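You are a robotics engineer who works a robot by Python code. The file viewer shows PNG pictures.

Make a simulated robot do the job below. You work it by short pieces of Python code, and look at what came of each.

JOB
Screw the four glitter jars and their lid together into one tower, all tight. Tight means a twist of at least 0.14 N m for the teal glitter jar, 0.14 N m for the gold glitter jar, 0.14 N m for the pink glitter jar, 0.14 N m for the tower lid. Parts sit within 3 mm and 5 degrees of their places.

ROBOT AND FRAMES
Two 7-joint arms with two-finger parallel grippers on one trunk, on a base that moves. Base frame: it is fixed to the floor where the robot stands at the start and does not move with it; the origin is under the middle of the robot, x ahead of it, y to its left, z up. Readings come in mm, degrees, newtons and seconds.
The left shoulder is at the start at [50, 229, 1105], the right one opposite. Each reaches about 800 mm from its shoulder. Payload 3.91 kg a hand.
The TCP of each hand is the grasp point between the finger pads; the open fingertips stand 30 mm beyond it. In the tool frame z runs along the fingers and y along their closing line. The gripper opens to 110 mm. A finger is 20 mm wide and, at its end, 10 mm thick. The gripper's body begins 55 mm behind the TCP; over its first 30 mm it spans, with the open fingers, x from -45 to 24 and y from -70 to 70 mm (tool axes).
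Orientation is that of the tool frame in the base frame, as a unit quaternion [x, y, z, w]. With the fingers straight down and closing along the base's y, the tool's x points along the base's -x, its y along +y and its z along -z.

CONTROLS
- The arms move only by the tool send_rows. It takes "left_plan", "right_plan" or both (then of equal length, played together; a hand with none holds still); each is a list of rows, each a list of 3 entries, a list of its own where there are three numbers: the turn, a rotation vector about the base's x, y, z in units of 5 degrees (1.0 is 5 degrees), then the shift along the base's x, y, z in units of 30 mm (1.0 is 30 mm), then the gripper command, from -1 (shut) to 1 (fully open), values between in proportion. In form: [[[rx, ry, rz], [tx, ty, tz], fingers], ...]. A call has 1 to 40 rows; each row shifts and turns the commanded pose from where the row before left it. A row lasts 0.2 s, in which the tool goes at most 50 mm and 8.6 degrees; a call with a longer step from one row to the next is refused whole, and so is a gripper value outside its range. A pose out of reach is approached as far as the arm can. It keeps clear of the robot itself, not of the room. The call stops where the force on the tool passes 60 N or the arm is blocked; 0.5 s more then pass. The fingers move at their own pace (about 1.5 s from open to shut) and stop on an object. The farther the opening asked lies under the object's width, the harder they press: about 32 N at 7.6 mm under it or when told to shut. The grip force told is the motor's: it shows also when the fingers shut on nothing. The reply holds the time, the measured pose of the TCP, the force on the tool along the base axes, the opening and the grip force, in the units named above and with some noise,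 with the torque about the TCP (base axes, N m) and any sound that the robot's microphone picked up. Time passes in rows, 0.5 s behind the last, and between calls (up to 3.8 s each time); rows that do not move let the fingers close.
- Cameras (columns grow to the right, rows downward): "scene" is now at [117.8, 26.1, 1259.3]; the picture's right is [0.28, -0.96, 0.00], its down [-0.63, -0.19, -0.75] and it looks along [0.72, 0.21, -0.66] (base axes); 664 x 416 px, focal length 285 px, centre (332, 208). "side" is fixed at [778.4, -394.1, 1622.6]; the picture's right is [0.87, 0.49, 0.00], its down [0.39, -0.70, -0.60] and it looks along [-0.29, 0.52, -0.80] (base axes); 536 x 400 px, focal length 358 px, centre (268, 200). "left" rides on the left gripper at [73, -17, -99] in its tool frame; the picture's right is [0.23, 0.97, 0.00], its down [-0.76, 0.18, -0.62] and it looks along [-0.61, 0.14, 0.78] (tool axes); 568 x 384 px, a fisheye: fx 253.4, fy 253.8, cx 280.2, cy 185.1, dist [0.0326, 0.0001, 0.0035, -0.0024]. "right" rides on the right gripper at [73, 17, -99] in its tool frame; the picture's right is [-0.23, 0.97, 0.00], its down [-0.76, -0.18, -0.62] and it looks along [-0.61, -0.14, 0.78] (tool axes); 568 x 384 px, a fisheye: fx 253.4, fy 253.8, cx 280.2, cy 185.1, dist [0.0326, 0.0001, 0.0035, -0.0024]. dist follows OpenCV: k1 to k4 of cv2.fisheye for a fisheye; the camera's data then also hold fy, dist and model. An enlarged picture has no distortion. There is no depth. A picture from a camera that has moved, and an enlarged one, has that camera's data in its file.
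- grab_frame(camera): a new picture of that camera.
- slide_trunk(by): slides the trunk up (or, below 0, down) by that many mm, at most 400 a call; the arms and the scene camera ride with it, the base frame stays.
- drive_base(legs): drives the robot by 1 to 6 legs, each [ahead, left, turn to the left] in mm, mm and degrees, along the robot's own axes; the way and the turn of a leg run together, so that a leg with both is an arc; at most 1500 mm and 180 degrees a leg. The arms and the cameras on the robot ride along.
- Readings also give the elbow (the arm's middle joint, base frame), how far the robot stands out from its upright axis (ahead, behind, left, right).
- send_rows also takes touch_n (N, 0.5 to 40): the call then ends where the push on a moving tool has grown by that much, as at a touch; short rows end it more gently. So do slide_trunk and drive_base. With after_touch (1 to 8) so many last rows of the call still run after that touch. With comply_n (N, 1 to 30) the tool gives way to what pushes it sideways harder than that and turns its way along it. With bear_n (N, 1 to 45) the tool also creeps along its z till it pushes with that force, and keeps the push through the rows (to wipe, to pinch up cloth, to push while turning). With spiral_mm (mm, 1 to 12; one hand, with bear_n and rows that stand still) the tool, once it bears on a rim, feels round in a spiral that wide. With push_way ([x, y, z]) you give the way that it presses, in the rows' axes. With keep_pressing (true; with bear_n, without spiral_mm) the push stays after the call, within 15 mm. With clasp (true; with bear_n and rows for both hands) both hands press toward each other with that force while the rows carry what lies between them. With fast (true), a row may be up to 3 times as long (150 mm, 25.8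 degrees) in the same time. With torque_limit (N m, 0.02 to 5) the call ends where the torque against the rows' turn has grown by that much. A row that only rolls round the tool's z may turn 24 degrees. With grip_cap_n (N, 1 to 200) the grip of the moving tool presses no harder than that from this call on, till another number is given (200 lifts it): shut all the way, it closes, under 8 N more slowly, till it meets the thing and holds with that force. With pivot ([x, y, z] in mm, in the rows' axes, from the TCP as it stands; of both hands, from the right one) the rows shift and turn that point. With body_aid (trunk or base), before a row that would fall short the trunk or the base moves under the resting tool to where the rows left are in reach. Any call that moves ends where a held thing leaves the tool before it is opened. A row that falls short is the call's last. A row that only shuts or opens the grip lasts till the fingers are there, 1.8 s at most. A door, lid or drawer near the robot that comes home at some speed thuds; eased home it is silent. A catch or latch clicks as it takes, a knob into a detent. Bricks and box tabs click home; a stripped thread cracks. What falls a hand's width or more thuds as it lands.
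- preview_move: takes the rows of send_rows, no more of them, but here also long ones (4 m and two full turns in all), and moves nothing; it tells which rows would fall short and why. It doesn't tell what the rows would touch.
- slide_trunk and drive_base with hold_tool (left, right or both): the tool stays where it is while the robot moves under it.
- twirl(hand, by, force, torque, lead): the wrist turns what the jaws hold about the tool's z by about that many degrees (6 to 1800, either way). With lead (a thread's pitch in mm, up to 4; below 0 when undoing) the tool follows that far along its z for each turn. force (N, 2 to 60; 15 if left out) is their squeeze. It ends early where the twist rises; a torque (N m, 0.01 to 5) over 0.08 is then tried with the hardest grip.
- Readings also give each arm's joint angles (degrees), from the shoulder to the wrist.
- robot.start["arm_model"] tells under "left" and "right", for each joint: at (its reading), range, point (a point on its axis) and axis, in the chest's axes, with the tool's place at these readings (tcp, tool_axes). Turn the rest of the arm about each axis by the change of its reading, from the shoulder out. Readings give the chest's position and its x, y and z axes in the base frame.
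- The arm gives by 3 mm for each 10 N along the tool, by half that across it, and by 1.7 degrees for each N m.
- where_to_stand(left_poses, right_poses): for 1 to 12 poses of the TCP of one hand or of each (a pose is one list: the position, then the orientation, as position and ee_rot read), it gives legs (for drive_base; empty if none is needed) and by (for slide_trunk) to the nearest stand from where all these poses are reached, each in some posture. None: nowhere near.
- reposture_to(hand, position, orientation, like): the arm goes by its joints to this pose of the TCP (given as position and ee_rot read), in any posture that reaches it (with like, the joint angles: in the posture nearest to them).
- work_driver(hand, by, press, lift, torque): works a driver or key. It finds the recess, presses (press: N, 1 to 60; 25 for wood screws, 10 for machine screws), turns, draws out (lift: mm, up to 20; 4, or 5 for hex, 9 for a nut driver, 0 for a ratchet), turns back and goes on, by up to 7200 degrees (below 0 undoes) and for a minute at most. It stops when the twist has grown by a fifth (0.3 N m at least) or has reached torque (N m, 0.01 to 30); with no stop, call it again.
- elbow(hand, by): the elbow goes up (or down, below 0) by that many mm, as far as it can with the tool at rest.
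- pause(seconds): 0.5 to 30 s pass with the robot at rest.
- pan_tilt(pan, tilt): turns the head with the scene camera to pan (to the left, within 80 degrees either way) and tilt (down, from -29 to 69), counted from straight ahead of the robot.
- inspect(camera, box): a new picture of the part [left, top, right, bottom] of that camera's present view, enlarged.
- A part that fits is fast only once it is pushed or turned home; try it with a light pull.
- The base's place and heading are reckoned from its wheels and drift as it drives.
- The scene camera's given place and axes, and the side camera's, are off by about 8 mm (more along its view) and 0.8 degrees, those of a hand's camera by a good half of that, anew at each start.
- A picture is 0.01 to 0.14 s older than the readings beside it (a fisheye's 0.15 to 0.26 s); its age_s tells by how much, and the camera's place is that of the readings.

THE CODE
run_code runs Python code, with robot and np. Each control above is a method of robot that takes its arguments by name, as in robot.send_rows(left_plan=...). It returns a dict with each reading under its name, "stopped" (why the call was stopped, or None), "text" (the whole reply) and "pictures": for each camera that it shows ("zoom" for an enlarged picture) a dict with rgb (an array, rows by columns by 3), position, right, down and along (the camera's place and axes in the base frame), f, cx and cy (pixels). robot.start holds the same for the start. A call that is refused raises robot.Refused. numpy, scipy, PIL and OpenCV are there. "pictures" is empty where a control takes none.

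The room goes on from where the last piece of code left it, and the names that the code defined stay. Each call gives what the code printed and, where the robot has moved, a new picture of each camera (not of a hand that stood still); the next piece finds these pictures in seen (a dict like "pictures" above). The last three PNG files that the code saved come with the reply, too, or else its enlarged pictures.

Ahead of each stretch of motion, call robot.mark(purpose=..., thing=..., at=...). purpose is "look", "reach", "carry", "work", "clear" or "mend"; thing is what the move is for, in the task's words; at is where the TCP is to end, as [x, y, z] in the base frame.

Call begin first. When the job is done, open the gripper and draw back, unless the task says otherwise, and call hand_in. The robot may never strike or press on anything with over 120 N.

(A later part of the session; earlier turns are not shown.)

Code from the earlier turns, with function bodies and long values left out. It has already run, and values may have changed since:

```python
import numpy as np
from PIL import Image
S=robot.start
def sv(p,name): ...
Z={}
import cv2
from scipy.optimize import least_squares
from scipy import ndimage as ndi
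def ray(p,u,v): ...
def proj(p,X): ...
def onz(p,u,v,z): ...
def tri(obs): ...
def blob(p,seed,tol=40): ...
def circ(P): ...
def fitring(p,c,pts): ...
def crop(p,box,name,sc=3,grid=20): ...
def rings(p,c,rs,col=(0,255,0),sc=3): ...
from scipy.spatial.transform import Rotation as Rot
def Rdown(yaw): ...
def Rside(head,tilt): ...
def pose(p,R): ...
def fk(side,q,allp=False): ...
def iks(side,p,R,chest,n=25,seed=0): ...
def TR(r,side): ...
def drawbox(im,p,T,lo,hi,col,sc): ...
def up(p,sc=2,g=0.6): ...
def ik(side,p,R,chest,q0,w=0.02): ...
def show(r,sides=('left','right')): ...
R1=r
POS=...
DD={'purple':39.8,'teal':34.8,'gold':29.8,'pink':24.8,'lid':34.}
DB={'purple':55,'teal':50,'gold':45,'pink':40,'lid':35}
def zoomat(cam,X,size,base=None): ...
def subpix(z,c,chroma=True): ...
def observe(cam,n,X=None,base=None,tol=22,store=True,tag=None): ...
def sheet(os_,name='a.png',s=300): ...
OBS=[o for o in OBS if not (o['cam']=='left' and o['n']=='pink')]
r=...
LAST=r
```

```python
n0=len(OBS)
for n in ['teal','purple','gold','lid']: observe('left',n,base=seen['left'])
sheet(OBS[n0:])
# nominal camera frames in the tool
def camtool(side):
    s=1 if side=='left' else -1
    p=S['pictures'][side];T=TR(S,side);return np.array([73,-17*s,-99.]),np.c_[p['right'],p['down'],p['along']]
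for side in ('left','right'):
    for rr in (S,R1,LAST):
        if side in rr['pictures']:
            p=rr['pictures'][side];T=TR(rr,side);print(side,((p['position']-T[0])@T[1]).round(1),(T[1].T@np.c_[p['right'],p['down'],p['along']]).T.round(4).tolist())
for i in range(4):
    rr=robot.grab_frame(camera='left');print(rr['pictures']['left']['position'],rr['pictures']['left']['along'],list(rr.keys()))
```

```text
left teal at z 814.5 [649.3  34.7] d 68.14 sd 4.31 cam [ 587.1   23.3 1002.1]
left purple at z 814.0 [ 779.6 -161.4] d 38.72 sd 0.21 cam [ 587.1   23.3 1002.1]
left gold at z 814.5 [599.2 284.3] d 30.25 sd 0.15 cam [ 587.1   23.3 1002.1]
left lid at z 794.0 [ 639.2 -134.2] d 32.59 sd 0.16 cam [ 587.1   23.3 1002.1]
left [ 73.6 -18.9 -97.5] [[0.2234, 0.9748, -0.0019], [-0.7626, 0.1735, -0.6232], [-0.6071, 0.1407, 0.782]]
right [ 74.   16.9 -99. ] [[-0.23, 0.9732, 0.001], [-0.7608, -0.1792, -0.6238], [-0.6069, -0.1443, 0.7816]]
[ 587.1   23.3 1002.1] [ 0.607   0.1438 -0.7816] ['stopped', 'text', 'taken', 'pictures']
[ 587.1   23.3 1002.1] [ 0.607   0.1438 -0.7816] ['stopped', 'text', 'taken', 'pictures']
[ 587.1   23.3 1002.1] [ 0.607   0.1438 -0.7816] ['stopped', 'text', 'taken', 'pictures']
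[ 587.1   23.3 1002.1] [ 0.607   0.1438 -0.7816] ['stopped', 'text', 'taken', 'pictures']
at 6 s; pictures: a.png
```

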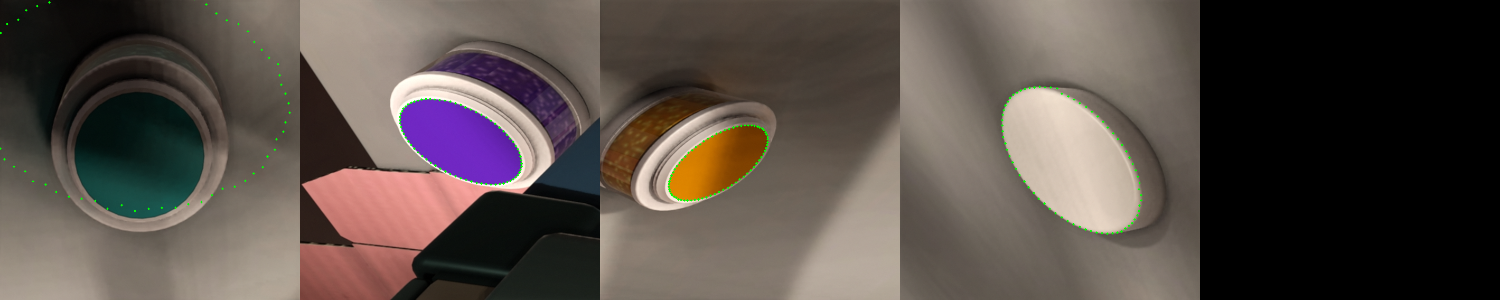

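```python
HUE={'purple':268,'teal':172,'gold':35,'pink':342}
def blob2(z,n,seed):
    im=cv2.GaussianBlur(np.asarray(z['rgb']).astype(np.float32),(0,0),1.2)/255
    hsv=cv2.cvtColor(im,cv2.COLOR_RGB2HSV)
    m=(np.abs((hsv[...,0]-HUE[n]+180)%360-180)<22)&(hsv[...,1]>(0.55 if n in('gold','pink') else 0.36))
    m=ndi.binary_opening(m,iterations=3)
    L,k=ndi.label(m);yy,xx=np.nonzero(m);i=np.argmin((xx-seed[0])**2+(yy-seed[1])**2)
    m=ndi.binary_fill_holes(L==L[yy[i],xx[i]])
    cs,_=cv2.findContours(m.astype('uint8'),cv2.RETR_EXTERNAL,cv2.CHAIN_APPROX_NONE)
    return max(cs,key=len)[:,0,:].astype(float)
def observe(cam,n,X=None,base=None,store=True,tag=None,z=None,p=None):
    X=POS[n] if X is None else np.array(X,float)
    if z is None: p,z=zoomat(cam,X,DB[n]*1.6,base)
    uv=proj(z,X).round().astype(int)
    c=blob(z,tuple(uv),12) if n=='lid' else blob2(z,n,uv)
    c=subpix(z,c,n!='lid')
    for it in range(3):
        P=onz(z,c[:,0],c[:,1],X[2]);cc,rr,sd_=circ(P)
        e=np.abs(np.linalg.norm(P[:,:2]-cc,axis=1)-rr);c=c[e<max(2.5*sd_,0.15)]
    o=dict(cam=cam,n=n,z=z,c=c,R=np.c_[p['right'],p['down'],p['along']],tag=tag)
    if store: OBS.append(o)
    print(cam,n,'at z',round(X[2],1),cc.round(1),'d %.2f sd %.2f'%(2*rr,sd_),len(c),'cam',z['position'])
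    return o
OBS.pop(n0)
o=observe('left','teal',base=seen['left']);sheet([o])
def campose(p): return np.array(p['position'],float),np.c_[p['right'],p['down'],p['along']]
# given camera pose in the tool frame (mean of readings)
CT={'left':(np.array([73.9,-18.8,-97.2]),None),'right':(np.array([73.8,16.9,-99.]),None)}
for side in CT:
    Rc=campose(S['pictures'][side])[1];U,_,Vt=np.linalg.svd(Rdown(180).T@Rc);CT[side]=(CT[side][0],U@Vt)
FING=[('left','L1',(10,-1),(823,266)),('left','L1',(-10,-1),(824,548)),('left','L2',(10,1),(299,210)),('left','L2',(-10,1),(171,438)),
('right','R1',(10,-1),(822,231)),('right','R1',(-10,-1),(946,460)),('right','R2',(10,1),(232,316)),('right','R2',(-10,1),(230,582))]
FR=[(s,c,ray(Z[k],uv[0]/2-.5,uv[1]/2-.5)@campose(S['pictures'][s])[1]) for s,k,c,uv in FING]
CAMS=['left','right','scene'];NM=['purple','teal','gold','pink','lid']
def bundle(obs,verbose=True):
    keys=sorted({(o['n'],o['tag']) for o in obs},key=str)
    shots=sorted({(o['cam'],)+tuple(o['z']['position']) for o in obs})
    D=[ray(o['z'],o['c'][::3,0],o['c'][::3,1])@o['R'] for o in obs]
    def unpack(x):
        cam=x[:18].reshape(3,6);dd=x[18:23];fg=x[23:26];P=x[26:26+3*len(keys)].reshape(-1,3);sh=x[26+3*len(keys):].reshape(-1,6);return cam,dd,fg,P,sh
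    def f(x):
        cam,dd,fg,P,sh=unpack(x);res=[]
        Rc=[Rot.from_rotvec(np.radians(c[3:])).as_matrix() for c in cam];Rs=Rot.from_rotvec(np.radians(sh[:,3:])).as_matrix()
        for o,d in zip(obs,D):
            i=CAMS.index(o['cam']);j=shots.index((o['cam'],)+tuple(o['z']['position']));X=P[keys.index((o['n'],o['tag']))]
            C0=o['z']['position']+o['R']@cam[i,:3]+sh[j,:3];w=d@(Rs[j]@o['R']@Rc[i]).T
            Q=C0+w*((X[2]-C0[2])/w[:,2])[:,None]
            sg=(0.25+np.linalg.norm(X-C0)*0.0012)*(2.5 if o['n']=='lid' else 1)
            res.append((np.linalg.norm(Q[:,:2]-X[:2],axis=1)-dd[NM.index(o['n'])]/2)/sg)
        for s,c,d in FR:
            i=CAMS.index(s);t,Rt=CT[s];C0=t+Rt@cam[i,:3];w=Rt@Rc[i]@d
            X=np.array([c[0]/10*fg[0],c[1]*fg[1],fg[2]]);res.append(np.cross(X-C0,w)/0.25)
        res+= [(cam[:2,:3]/2.5).ravel(),(cam[:2,3:]/0.35).ravel(),cam[2,:3]/5,cam[2,3:]/0.6,(fg-[9.8,55.8,29.8])/[0.4,0.6,0.3],(sh[:,:3]/0.3).ravel(),(sh[:,3:]/0.05).ravel()]
        res.append((np.diff(dd[:4])+5)/0.05)
        zs=[P[keys.index((n,None)),2] for n in NM[:4] if (n,None) in keys];res.append((np.array(zs)-np.mean(zs))/0.3)
        return np.concatenate([np.ravel(a) for a in res])
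    P0=[]
    for k in keys:
        o=[o for o in obs if (o['n'],o['tag'])==k][-1];P0.append(o.get('X0',POS[k[0]]))
    x0=np.r_[np.zeros(18),[DD[n] for n in NM],9.8,55.8,29.8,np.ravel(P0),np.zeros(6*len(shots))]
    s=least_squares(f,x0,loss='soft_l1');cam,dd,fg,P,sh=unpack(s.x)
    sg=np.sqrt(np.diag(np.linalg.inv(s.jac.T@s.jac+1e-9*np.eye(len(x0)))));sP=unpack(sg)[3]
    if verbose:
        print('cost',round(s.cost,1),'n',len(s.fun));print(cam.round(2));print('dd',dd.round(2),'fg',fg.round(2),'maxshot',np.abs(sh).max(0).round(2))
        for k,p,e in zip(keys,P,sP): print(k,p.round(1),e.round(1))
    return dict(cam=cam,dd=dd,fg=fg,P=dict(zip(keys,P)))
B=bundle(OBS)
```

```text
left teal at z 814.5 [661.4  39.5] d 34.15 sd 0.06 72 cam [ 587.1   23.3 1002.1]
cost 21.2 n 484
[[ 1.61 -0.37  0.69  0.07 -0.55 -0.28]
 [ 0.91 -0.64  0.35 -0.33 -0.2  -0.01]
 [-0.75 -0.1  -1.98 -0.82  0.33 -0.38]]
dd [39.97 34.96 29.96 24.96 33.8 ] fg [ 9.66 55.79 29.78] maxshot [0.12 0.4  0.07 0.05 0.01 0.39]
('gold', None) [597.8 285.1 810.1] [0.9 0.7 1.3]
('lid', None) [ 641.5 -139.8  788.8] [0.9 0.7 1.5]
('pink', None) [638.7 604.9 810. ] [1.5 1.7 1.3]
('purple', None) [ 786.1 -166.1  810.1] [1.  0.7 1.3]
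('teal', None) [662.7  40.1 809.7] [0.8 0.5 1.3]
at 6 s; pictures: a.png
```

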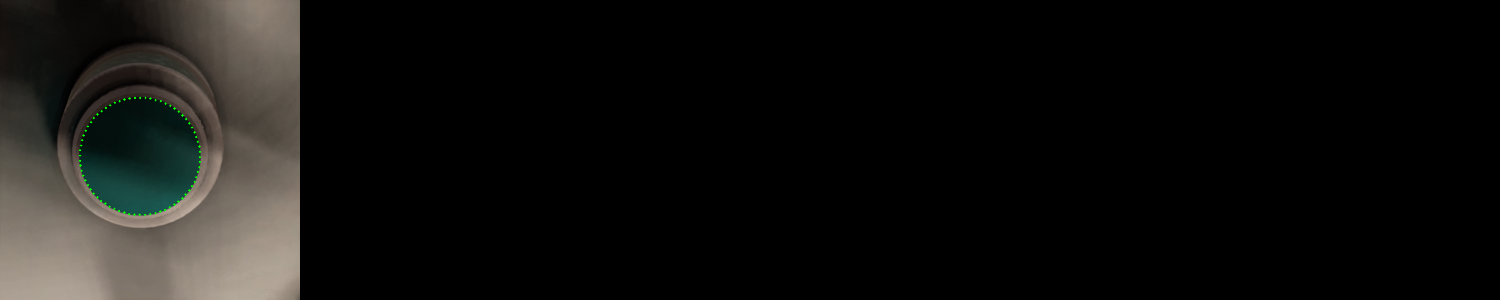

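```python
from scipy.spatial.transform import Slerp
from scipy.interpolate import CubicSpline, PchipInterpolator
for n in POS: POS[n]=B['P'][n,None].copy()
def toolof(p,side):
    c,Rc=campose(p);U,_,Vt=np.linalg.svd(Rc@CT[side][1].T);R=U@Vt
    return c-R@CT[side][0],R
def tool(side): return toolof(robot.grab_frame(camera=side)['pictures'][side],side)
def gc(w): return float(np.clip(2*w/110-1,-1,1))
def yawof(R): return np.degrees(np.arctan2(R[1,0],R[0,0]))
def prof(n):
    v=np.minimum(np.minimum(np.arange(n)+.7,n-np.arange(n)-.3),max(1,min(3,n/3)));return np.r_[0,np.cumsum(v)/v.sum()]
def curve(pts):
    pts=np.array(pts,float)
    d=np.r_[0,np.cumsum(np.linalg.norm(np.diff(pts,axis=0),axis=1)+1e-6)]
    f=PchipInterpolator(d/d[-1],pts);u=np.linspace(0,1,400);P=f(u)
    L=np.r_[0,np.cumsum(np.linalg.norm(np.diff(P,axis=0),axis=1)+1e-9)]
    return (lambda s: f(np.interp(np.asarray(s)*L[-1],L,u))),L[-1]
def plan(pts,rv,w,n=None,vmax=40,wmax=8,rs=(0,1),w0=None,ws=0):
    # pts: way points from the present place; rv: whole turn as a rotation vector in degrees; w: opening in mm (or -1: shut)
    f,L=curve(pts);rv=np.array(rv,float)
    def make(n):
        s=prof(n);P=f(s);a=np.clip((s-rs[0])/(rs[1]-rs[0]),0,1)
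        return s,np.diff(P,axis=0),np.diff(a)[:,None]*rv
    if n is None:
        for n in range(1,60):
            s,dP,dR=make(n)
            if np.linalg.norm(dP,axis=1).max()<=vmax and np.linalg.norm(dR,axis=1).max()<=wmax: break
    s,dP,dR=make(n)
    return [[(dR[i]/5).tolist(),(dP[i]/30).tolist(),gc(w if (w0 is None or s[i]>=ws) else w0)] for i in range(n)]
def rvto(R0,R1): return np.degrees(Rot.from_matrix(R1@R0.T).as_rotvec())
pl,Rl=tool('left');pr,Rr=tool('right');print(pl,yawof(Rl),Rl[:,2],pr,yawof(Rr),Rr[:,2])
TAB=779.
RH=Rside(95,16);pre=np.r_[POS['purple'][:2],TAB+14.5]-(22+55)*RH[:,2]+[0,0,8];print(pre)
rp=plan([pr,(745,-250,950),pre],rvto(Rr,RH),72,rs=(0,0.95))
lp=plan([pl,np.r_[POS['teal'][:2],860],np.r_[POS['teal'][:2],TAB+13+30]],rvto(Rl,Rdown(180)),66,n=len(rp))
print(len(rp));print(robot.preview_move(left_plan=lp,right_plan=rp)['text'])
```

```text
[660.85339903  42.37560124 904.84236498] -179.78326154285298 [-7.70918485e-04 -3.92220669e-05 -9.99999702e-01] [ 677.67130661 -216.78966013 1134.60069073] -179.69567792293145 [-1.75922239e-04 -8.27125312e-04 -9.99999642e-01]
[ 792.55138866 -239.87589643  822.7240764 ]
17
every row is in reach
at 6 s; pictures: scene, side
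```

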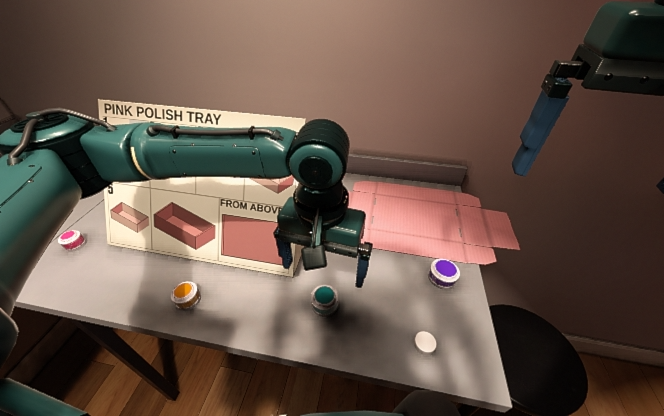

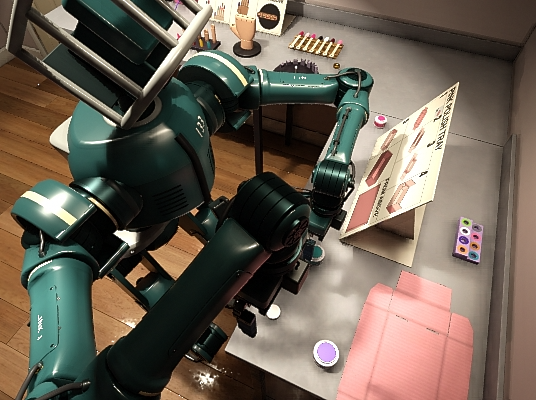

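```python
robot.mark(purpose='reach',thing='purple glitter jar',at=pre.round().tolist())
r=robot.send_rows(left_plan=lp,right_plan=rp);show(r);LAST=r
for s in ('left','right'):
    p,R=tool(s);print(s,p.round(2),yawof(R),R[:,2].round(4))
print(r['right_elbow'],r['left_elbow'],r['chest position'])
```

```text
t 10.3 stopped None
left [663.9  39.7 822.4] yawx 179.5 z [ 0.     0.002 -1.   ] F [-0.5, 0.1, -0.6] M [-0.01, -0.01, 0.0] w 66.2 g 0.0 q [76.0, 37.3, -92.0, 115.5, 75.3, -85.5, 78.4]
right [ 791.  -239.3  822.9] yawx 95.1 z [-0.087  0.957 -0.278] F [0.4, -0.2, 0.0] M [-0.01, 0.03, 0.02] w 71.8 g 0.3 q [56.5, 44.1, -76.3, 64.7, -28.1, 70.3, -105.0]
left [663.91  40.52 822.29] 179.549460424034 [-3.e-04  1.e-03 -1.e+00]
right [ 790.45 -239.6   821.19] 95.28882609426616 [-0.0869  0.9571 -0.2765]
[537.5, -506.1, 978.1] [587.8, 327.7, 1037.4] [286.1, -73.6, 1104.9]
at 10 s; pictures: scene, right, left, side
```

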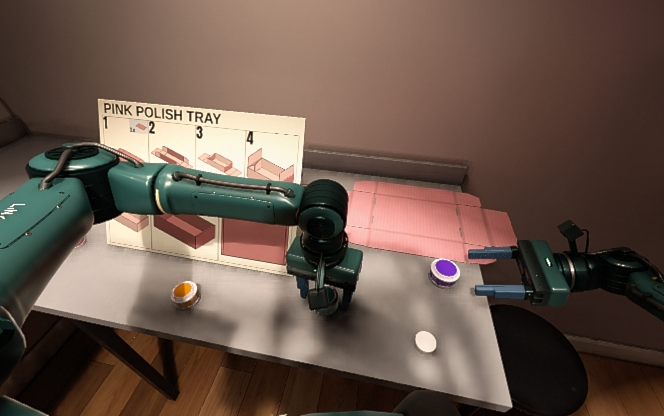

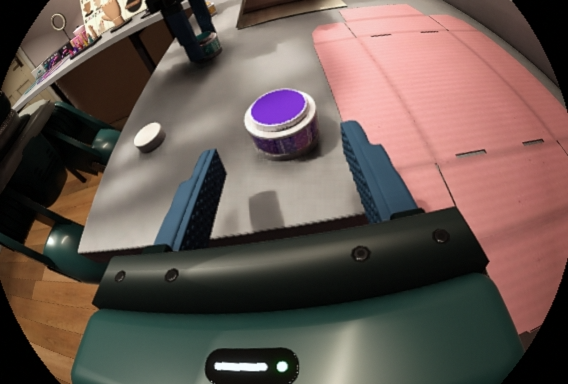

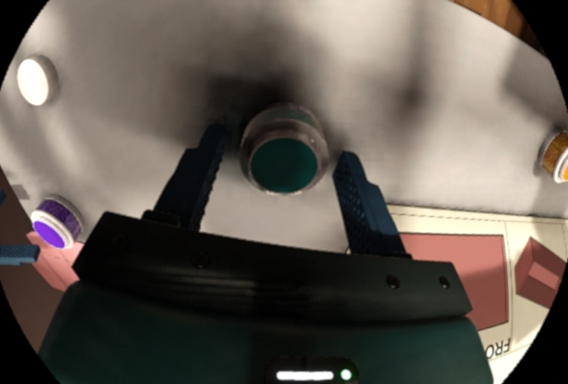

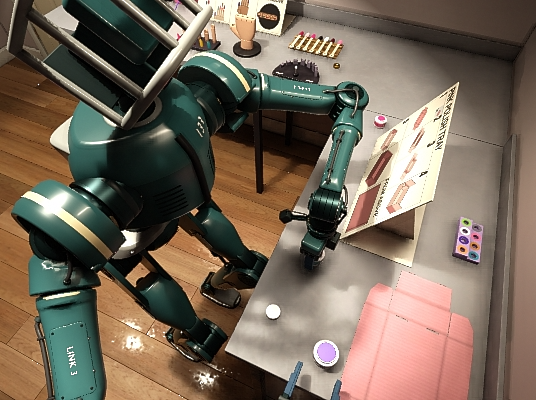

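```python
n0=len(OBS)
for n in ['teal','purple','lid']: observe('left',n,base=seen['left'])
for n in ['purple','lid']: observe('right',n,base=seen['right'])
sheet(OBS[n0:])
import inspect as _i
SHN=[0.5,0.15]
def bundle(obs,verbose=True):
    keys=sorted({(o['n'],o['tag']) for o in obs},key=str)
    shots=sorted({(o['cam'],)+tuple(o['z']['position']) for o in obs})
    D=[ray(o['z'],o['c'][::3,0],o['c'][::3,1])@o['R'] for o in obs]
    def unpack(x):
        cam=x[:18].reshape(3,6);dd=x[18:23];fg=x[23:26];P=x[26:26+3*len(keys)].reshape(-1,3);sh=x[26+3*len(keys):].reshape(-1,6);return cam,dd,fg,P,sh
    def f(x):
        cam,dd,fg,P,sh=unpack(x);res=[]
        Rc=[Rot.from_rotvec(np.radians(c[3:])).as_matrix() for c in cam];Rs=Rot.from_rotvec(np.radians(sh[:,3:])).as_matrix()
        for o,d in zip(obs,D):
            i=CAMS.index(o['cam']);j=shots.index((o['cam'],)+tuple(o['z']['position']));X=P[keys.index((o['n'],o['tag']))]
            C0=o['z']['position']+o['R']@cam[i,:3]+sh[j,:3];w=d@(Rs[j]@o['R']@Rc[i]).T
            Q=C0+w*((X[2]-C0[2])/w[:,2])[:,None]
            sg=(0.1+np.linalg.norm(X-C0)*0.0012)*(3 if o['n']=='lid' else 1)
            res.append((np.linalg.norm(Q[:,:2]-X[:2],axis=1)-dd[NM.index(o['n'])]/2)/sg)
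        for s,c,d in FR:
            i=CAMS.index(s);t,Rt=CT[s];C0=t+Rt@cam[i,:3];w=Rt@Rc[i]@d
            X=np.array([c[0]/10*fg[0],c[1]*fg[1],fg[2]]);res.append(np.cross(X-C0,w)/0.25)
        res+= [(cam[:2,:3]/2.5).ravel(),(cam[:2,3:]/0.35).ravel(),cam[2,:3]/5,cam[2,3:]/0.6,(fg-[9.8,55.8,29.8])/[0.4,0.6,0.3],(sh[:,:3]/SHN[0]).ravel(),(sh[:,3:]/SHN[1]).ravel()]
        res.append((np.diff(dd[:4])+5)/0.05)
        zs=[P[keys.index((n,None)),2] for n in NM[:4] if (n,None) in keys];res.append((np.array(zs)-np.mean(zs))/0.5)
        return np.concatenate([np.ravel(a) for a in res])
    P0=[]
    for k in keys:
        o=[o for o in obs if (o['n'],o['tag'])==k][-1];P0.append(o.get('X0',POS[k[0]]))
    x0=np.r_[np.zeros(18),[DD[n] for n in NM],9.8,55.8,29.8,np.ravel(P0),np.zeros(6*len(shots))]
    s=least_squares(f,x0,loss='soft_l1');cam,dd,fg,P,sh=unpack(s.x)
    sg=np.sqrt(np.diag(np.linalg.inv(s.jac.T@s.jac+1e-9*np.eye(len(x0)))));sP=unpack(sg)[3]
    if verbose:
        print('cost',round(s.cost,1),'n',len(s.fun));print(cam.round(2));print('dd',dd.round(2),'fg',fg.round(2),'maxshot',np.abs(sh).max(0).round(2))
        for k,p,e in zip(keys,P,sP): print(k,p.round(1),e.round(1))
    return dict(cam=cam,dd=dd,fg=fg,P=dict(zip(keys,P)),sh=dict(zip(shots,sh)))
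B=bundle(OBS)
for s in ('left','right'):
    p=LAST['pictures'][s];T=TR(LAST,s);print(s,((p['position']-T[0])@T[1]).round(1))
def intool(o,d=None):
    # centre of a level disc of known diameter, in the tool frame; the disc's normal is the base's z
    i=CAMS.index(o['cam']);t,Rt=CT[o['cam']];cam=B['cam'][i];Rc=Rot.from_rotvec(np.radians(cam[3:])).as_matrix()
    dc=ray(o['z'],o['c'][:,0],o['c'][:,1])@o['R'];w=dc@(o['R']@Rc).T
    Q=w/(-w[:,2:3])*100;cc,rr,_=circ(Q);d=d or B['dd'][NM.index(o['n'])];k=d/2/rr
    v=np.r_[cc,-100]*k
    return t+Rt@cam[:3]+Rt@(o['R'].T@v)
for o in OBS[n0:]: print(o['cam'],o['n'],intool(o).round(2))
```

```text
left teal at z 809.7 [663.4  41. ] d 34.87 sd 0.03 72 cam [589.9  22.2 919.5]
left purple at z 810.1 [ 784.8 -163.8] d 39.14 sd 0.14 72 cam [589.9  22.2 919.5]
left lid at z 788.8 [ 642.  -139.9] d 33.94 sd 0.10 72 cam [589.9  22.2 919.5]
right purple at z 810.1 [ 783.8 -164.2] d 40.29 sd 0.06 72 cam [ 814.  -312.5  919.5]
right lid at z 788.8 [ 632.5 -139.3] d 46.51 sd 4.51 72 cam [ 814.  -312.5  919.5]
cost 113.7 n 616
[[ 1.06 -0.29  0.12  0.07 -0.37 -0.22]
 [ 0.16 -0.11  0.19 -0.15  0.06 -0.  ]
 [-0.56  0.43 -2.55 -0.73  0.25 -0.35]]
dd [39.85 34.85 29.87 24.87 34.28] fg [ 9.67 55.93 29.77] maxshot [0.65 1.98 0.37 0.35 0.19 0.39]
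('gold', None) [597.3 285.4 810.5] [0.9 0.9 0.9]
('lid', None) [ 640.8 -139.3  790.3] [0.7 0.7 0.9]
('pink', None) [638.2 606.2 810.4] [1.6 2.1 1. ]
('purple', None) [ 785.6 -165.6  810.5] [0.7 0.6 0.8]
('teal', None) [662.3  40.6 810.1] [0.6 0.6 0.8]
Traceback (most recent call last):
  File "code23", line 42, in <module>
    p=LAST['pictures'][s];T=TR(LAST,s);print(s,((p['position']-T[0])@T[1]).round(1))
      ~~~~~~~~~~~~~~~~^^^
KeyError: 'left'
at 10 s; pictures: a.png
```

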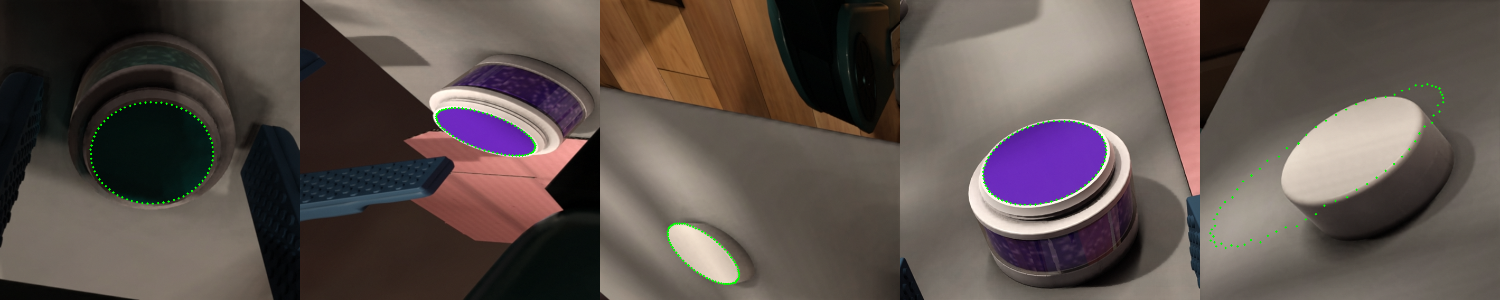

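```python
OBS.pop();B=bundle(OBS)
for n in POS: POS[n]=B['P'][n,None].copy()
def intool(o,d=None):
    i=CAMS.index(o['cam']);t,Rt=CT[o['cam']];cam=B['cam'][i];Rc=Rot.from_rotvec(np.radians(cam[3:])).as_matrix()
    dc=ray(o['z'],o['c'][:,0],o['c'][:,1])@o['R'];w=dc@(o['R']@Rc).T
    Q=w/(-w[:,2:3])*100;cc,rr,_=circ(Q);d=d or B['dd'][NM.index(o['n'])];k=d/2/rr
    v=np.r_[cc,-100]*k
    return t+Rt@cam[:3]+Rt@(o['R'].T@v)
for o in OBS[n0:]: print(o['cam'],o['n'],intool(o).round(2))
def fix(z,cam,R):
    # picture data with the fitted mounting error taken out
    c=B['cam'][CAMS.index(cam)];M=R@Rot.from_rotvec(np.radians(c[3:])).as_matrix()@R.T
    q=dict(z);q['position']=z['position']+R@c[:3]
    for k in('right','down','along'): q[k]=M@z[k]
    return q
def worldof(o,d=None):
    z=fix(o['z'],o['cam'],o['R']);w=ray(z,o['c'][:,0],o['c'][:,1]);Q=w/(-w[:,2:3])*100;cc,rr,_=circ(Q);d=d or B['dd'][NM.index(o['n'])]
    return z['position']+np.r_[cc,-100]*d/2/rr
o=OBS[-1];zf=fix(o['z'],'right',o['R']);X=worldof(o);print(X)
im=rings(zf,X,[(-6,55),(-31,55),(0,42)],sc=2);Image.fromarray(im).save('a.png')
pf=fix(seen['right'],'right',o['R'])
z=robot.inspect(camera='right',box=[200,170,400,260])['pictures']['zoom'];Z['edge']=fix(z,'right',o['R']);sv(z,'b.png')
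```

```text
cost 21.5 n 592
[[ 1.14 -0.46 -0.47 -0.01 -0.41 -0.16]
 [ 0.99 -0.17 -0.55 -0.19 -0.21 -0.03]
 [-0.95  0.84 -3.09 -0.68  0.33 -0.25]]
dd [39.89 34.88 29.9  24.9  33.77] fg [ 9.72 56.19 29.81] maxshot [0.66 1.99 0.26 0.34 0.2  0.27]
('gold', None) [597.6 285.5 810.9] [0.9 0.9 0.9]
('lid', None) [ 640.1 -139.1  790.6] [0.6 0.7 0.9]
('pink', None) [639.4 606.6 810.8] [1.6 2.  1. ]
('purple', None) [ 784.8 -165.9  811. ] [0.6 0.6 0.8]
('teal', None) [662.1  40.5 810.4] [0.6 0.6 0.8]
left teal [ 1.09  0.51 12.54]
left purple [-123.65 -205.64   11.44]
left lid [  22.04 -179.02   30.74]
right purple [10.65  0.59 73.82]
[ 784.3548872  -165.98681955  811.01641938]
at 10 s; pictures: a.png, b.png
```

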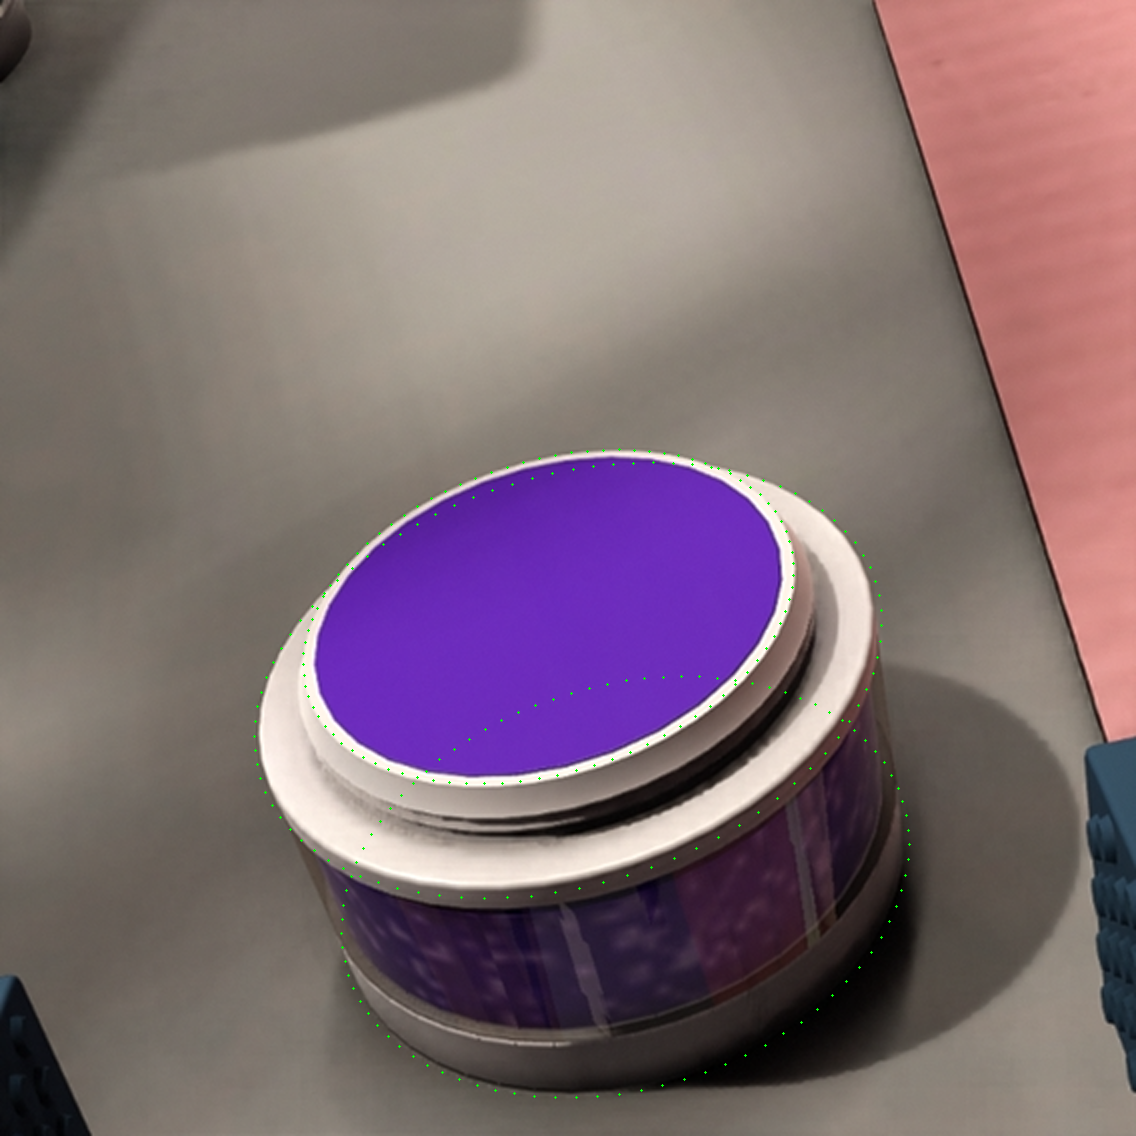

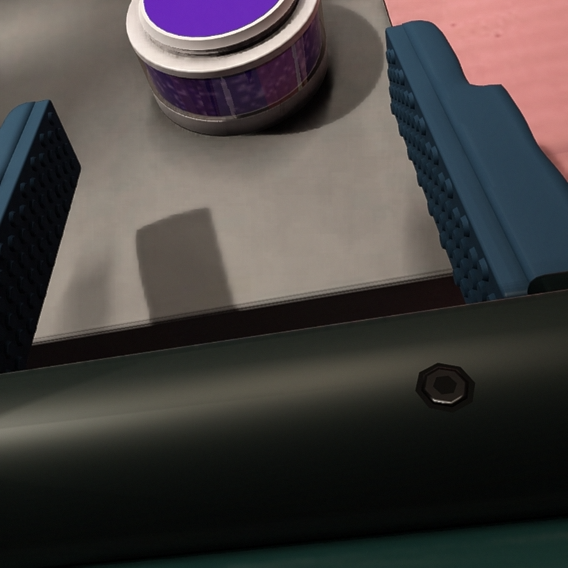

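```python
TAB=780.
DB.update(purple=54,teal=49,gold=44,pink=39,lid=34)
E=onz(Z['edge'],np.array([40,450]),np.array([344,275]),TAB);print(E)
e=(E[1]-E[0])/np.linalg.norm(E[1]-E[0]);print('edge heading',np.degrees(np.arctan2(e[1],e[0])),'dist',np.cross(e,X-E[0])[2])
pr,Rr=tool('right');pl,Rl=tool('left')
PC=np.array([784.5,-166,TAB+14.5])
goalR=PC-22*RH[:,2];print(goalR,goalR-pr)
for nm,c in dict(tiplow=(-10,46,30),rail=(-24,0,-55),box=(-45,0,-55),box2=(-45,0,-115)).items():
    Q=goalR+RH@np.array(c,float);print(nm,Q.round(1),'beyond edge',round(-np.cross(e,Q-E[0])[2],1))
a=goalR+RH@np.array([-24,0,-55.]);b=goalR+RH@np.array([-45,0,-55.]);t=(TAB-a[2])/(b[2]-a[2]);print('box face at table level, beyond edge',-np.cross(e,a+t*(b-a)-E[0])[2])
```

```text
[[ 735.94908582 -251.51141035  780.        ]
 [ 833.81465224 -241.36946258  780.        ]]
edge heading 5.916523288862286 dist 80.07937206906338
[ 786.3431485  -187.06728371  800.56402183] [ -4.10592515  52.53567427 -20.62817008]
tiplow [ 829.9 -157.1  782.7] beyond edge -84.2
rail [ 791.5 -246.3  792.7] beyond edge 0.6
box [ 792.  -252.1  772.5] beyond edge 6.4
box2 [ 797.1 -309.5  789. ] beyond edge 64.0
box face at table level, beyond edge 4.19878072350515
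at 10 s; pictures: none, as the robot has not moved
```

```python
goalR=PC-22.5*RH[:,2]
rp=plan([pr,goalR+[0,-20,7.5],goalR],rvto(Rr,RH)*0,72,vmax=8)
lp=plan([pl,pl+Rl@np.array([1.1,0.5,0])],[0,0,0],66,n=len(rp))
robot.mark(purpose='reach',thing='purple glitter jar',at=goalR.round().tolist())
r=robot.send_rows(left_plan=lp,right_plan=rp,touch_n=8);show(r);LAST=r
n0=len(OBS)
o1=observe('right','purple');o2=observe('left','teal');print(intool(o1).round(2),worldof(o1).round(1),intool(o2).round(2),worldof(o2).round(1))
print('want purple top in tool',(RH.T@(np.r_[PC[:2],811]-goalR)).round(2))
```

```text
t 13.1 stopped None
left [663.3  40.  822.1] yawx 179.5 z [ 0.     0.002 -1.   ] F [0.4, 0.1, -1.7] M [0.01, 0.03, -0.01] w 66.2 g 0.1 q [75.9, 37.3, -92.0, 115.7, 75.3, -85.6, 78.6]
right [ 788.7 -186.4  800.3] yawx 94.6 z [-0.086  0.957 -0.277] F [0.6, 0.0, 0.1] M [0.02, 0.01, 0.02] w 71.8 g 0.1 q [54.6, 39.0, -76.7, 65.7, -30.1, 64.1, -104.4]
right purple at z 811.0 [ 784.5 -164.5] d 39.98 sd 0.06 72 cam [ 811.9 -260.2  899.4]
left teal at z 810.4 [664.2  42.1] d 34.98 sd 0.04 72 cam [589.5  22.5 919.5]
[15.92 -1.14 18.77] [ 785.1 -165.1  811.2] [ 0.16  1.02 11.56] [663.3  42.  810.7]
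want purple top in tool [15.86 -0.   17.95]
at 13 s; pictures: scene, right, side, 073_zoom.png, 075_zoom.png
```

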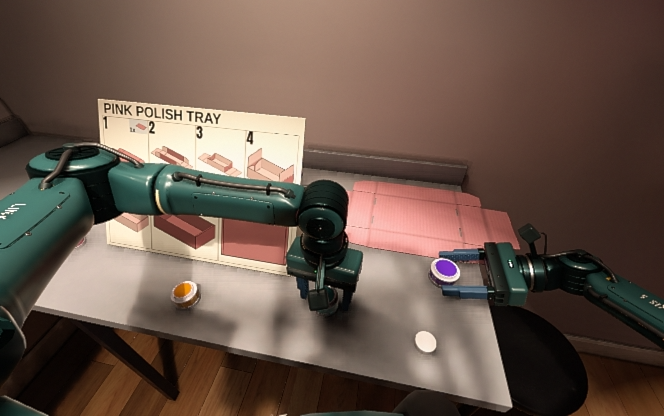

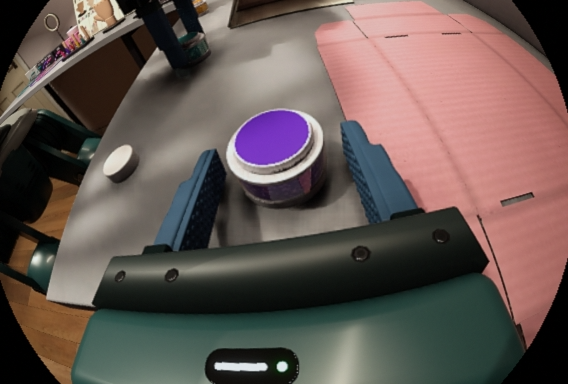

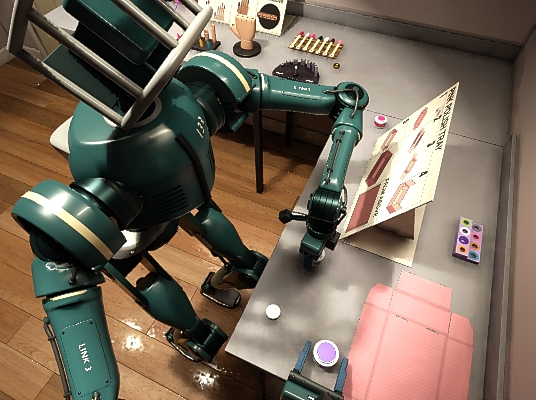

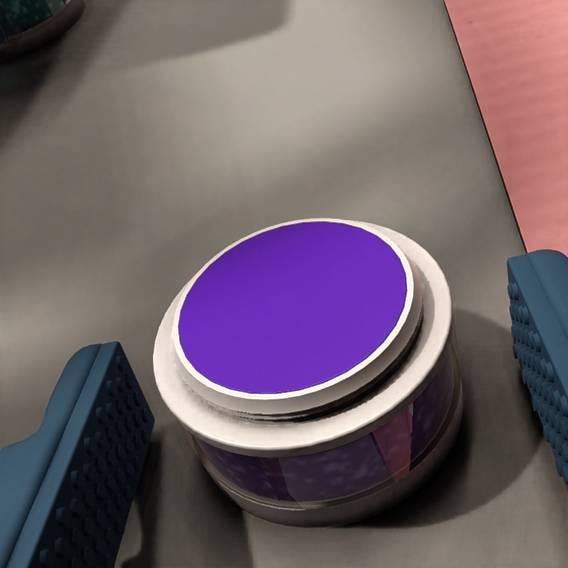

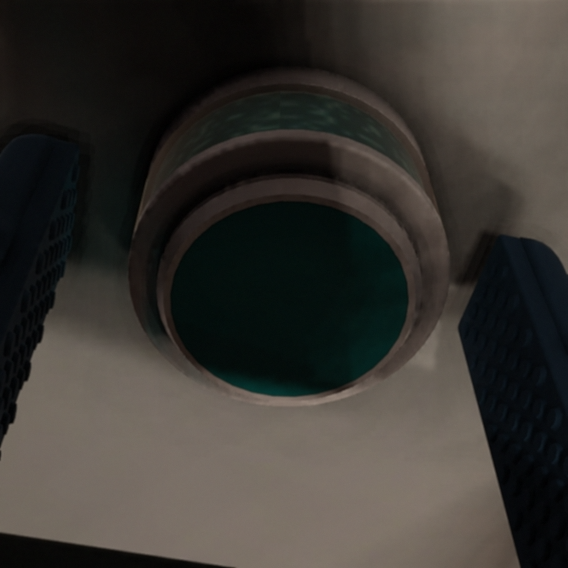

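```python
Z0=[0,0,0]
robot.mark(purpose='reach',thing='teal glitter jar',at=[663,41,822])
r=robot.send_rows(left_plan=[[Z0,Z0,-1]]*4,right_plan=[[Z0,Z0,-1]]*4);show(r);LAST=r
o1=observe('right','purple',tag='held');o2=observe('left','teal',tag='held');print(intool(o1).round(2),worldof(o1).round(1),intool(o2).round(2),worldof(o2).round(1))
for s in ('left','right'):
    p,R=tool(s);print(s,p.round(2),yawof(R),R[:,2].round(4))
```

```text
t 14.5 stopped None
left [663.8  40.1 822.1] yawx 179.8 z [ 0.     0.004 -1.   ] F [0.3, -0.1, 0.2] M [-0.02, 0.01, -0.02] w 47.6 g 32.1 q [75.9, 37.3, -91.9, 115.6, 75.3, -85.6, 78.5]
right [ 788.9 -186.   800.3] yawx 94.6 z [-0.084  0.958 -0.273] F [-0.1, 0.1, -0.7] M [0.0, -0.01, 0.01] w 52.3 g 31.8 q [54.5, 39.1, -76.6, 66.0, -30.1, 63.7, -104.3]
right purple at z 811.0 [ 786.7 -164.4] d 40.44 sd 0.05 72 cam [ 812.6 -260.4  900.2]
left teal at z 810.4 [664.4  41.4] d 35.05 sd 0.04 72 cam [590.   22.7 919.6]
[15.97  0.06 17.72] [ 787.6 -166.1  812.2] [ 0.54  0.06 11.38] [663.4  41.3 811. ]
left [663.93  41.18 822.36] 179.576050353398 [-0.0011  0.0024 -1.    ]
right [ 789.33 -187.53  801.81] 94.80285261970147 [-0.0824  0.9571 -0.2779]
at 15 s; pictures: scene, right, left, side, 079_zoom.png, 081_zoom.png
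```

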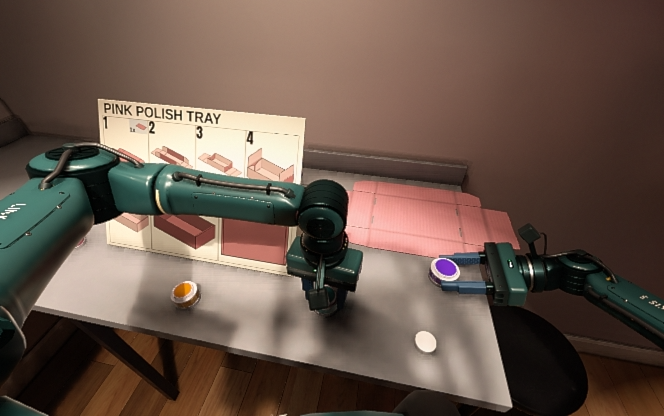

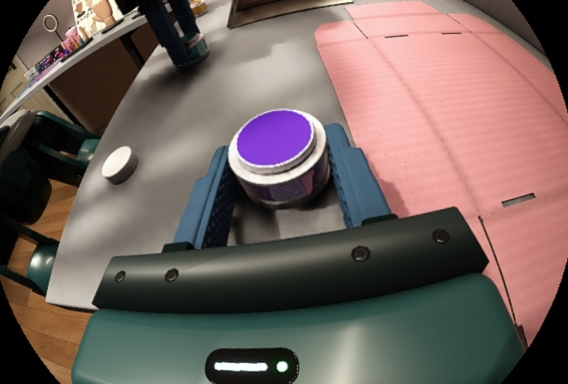

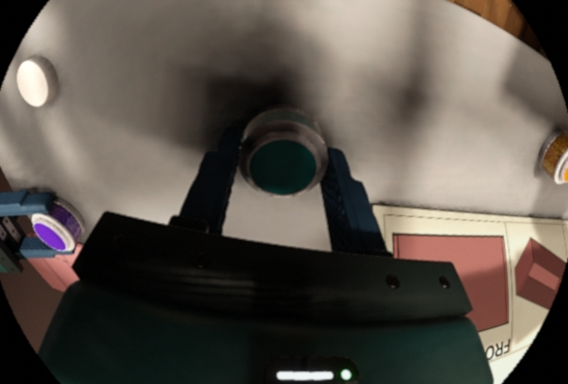

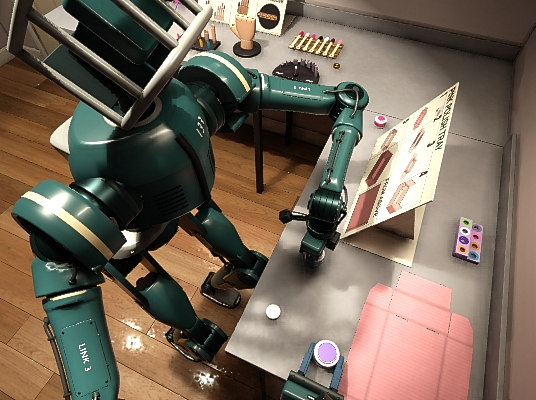

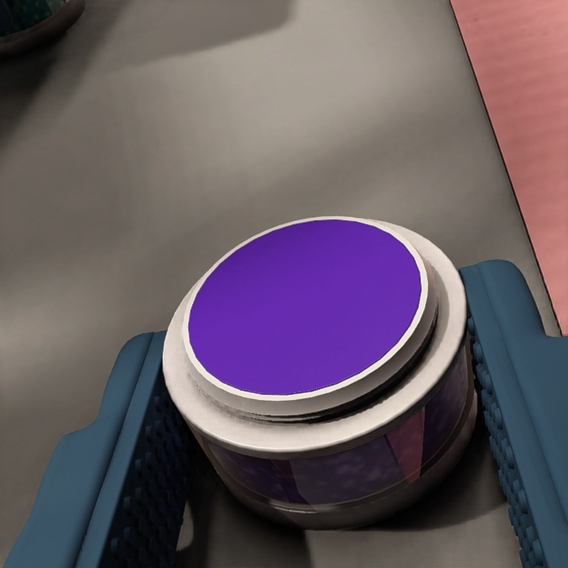

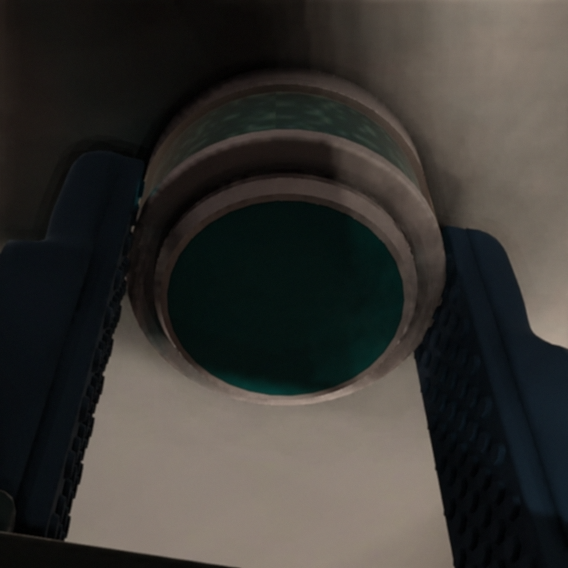

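```python
TW=np.array([786.8,-165.4]);pl=np.array([663.7,40.5,822.2])
hov=np.r_[TW,864]
lp=plan([pl,pl+[6,-10,35],(745,-95,885),hov],[0,0,95],-1,rs=(0.08,1),vmax=36)
print(len(lp))
down=[[Z0,[0,0,-8/30],-1]]*2
roll=[[[0,0,-4],Z0,-1]]*16
print(robot.preview_move(left_plan=lp+down+roll)['text'])
```

```text
16
every row is in reach
at 15 s; pictures: scene, side
```

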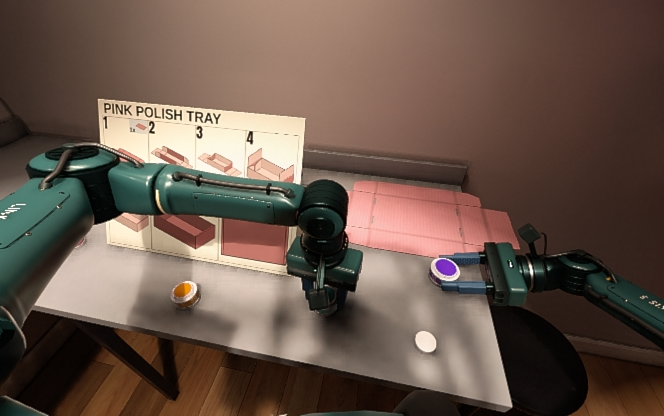

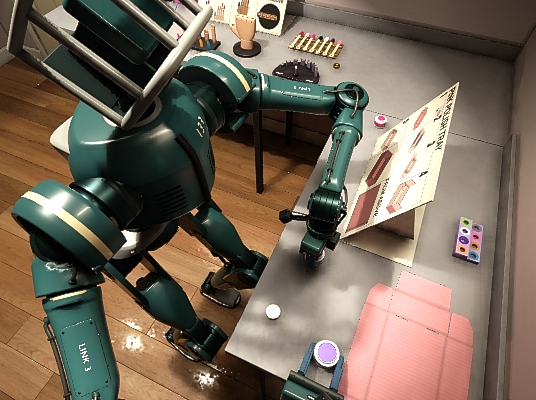

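```python
robot.mark(purpose='carry',thing='teal glitter jar',at=hov.round().tolist())
r=robot.send_rows(left_plan=lp);show(r);LAST=r
p,R=tool('left');print(p.round(2),yawof(R),R[:,2].round(4))
o2=observe('left','teal',X=p+[0,0,-11.5],tag='hov',store=False);print(intool(o2).round(2),worldof(o2).round(1))
p_,zr=zoomat('right',np.r_[TW,822],100)
p_,zs=zoomat('scene',np.r_[TW,822],100)
```

```text
t 18.1 stopped None
left [ 786.  -165.5  864.8] yawx -85.4 z [-0.003 -0.    -1.   ] F [-0.5, 0.1, -0.3] M [-0.03, 0.03, -0.04] w 47.3 g 32.2 q [80.1, -8.0, -84.3, 56.3, 78.0, -90.4, 158.2]
right [ 789.1 -186.4  800.3] yawx 94.5 z [-0.084  0.958 -0.276] F [0.2, 0.5, -0.4] M [-0.03, 0.0, -0.02] w 52.3 g 31.8 q [55.2, 39.1, -78.2, 65.6, -28.7, 63.6, -105.2]
[ 784.39 -167.03  864.52] -85.38130301292186 [-0.0023 -0.0019 -1.    ]
left teal at z 853.0 [ 784.5 -169. ] d 33.34 sd 0.42 62 cam [ 809.3 -239.   961.8]
[-0.24  0.5  15.66] [ 783.8 -166.9  848.9]
at 18 s; pictures: scene, left, side, 090_zoom.png, 092_zoom.png, 094_zoom.png
```

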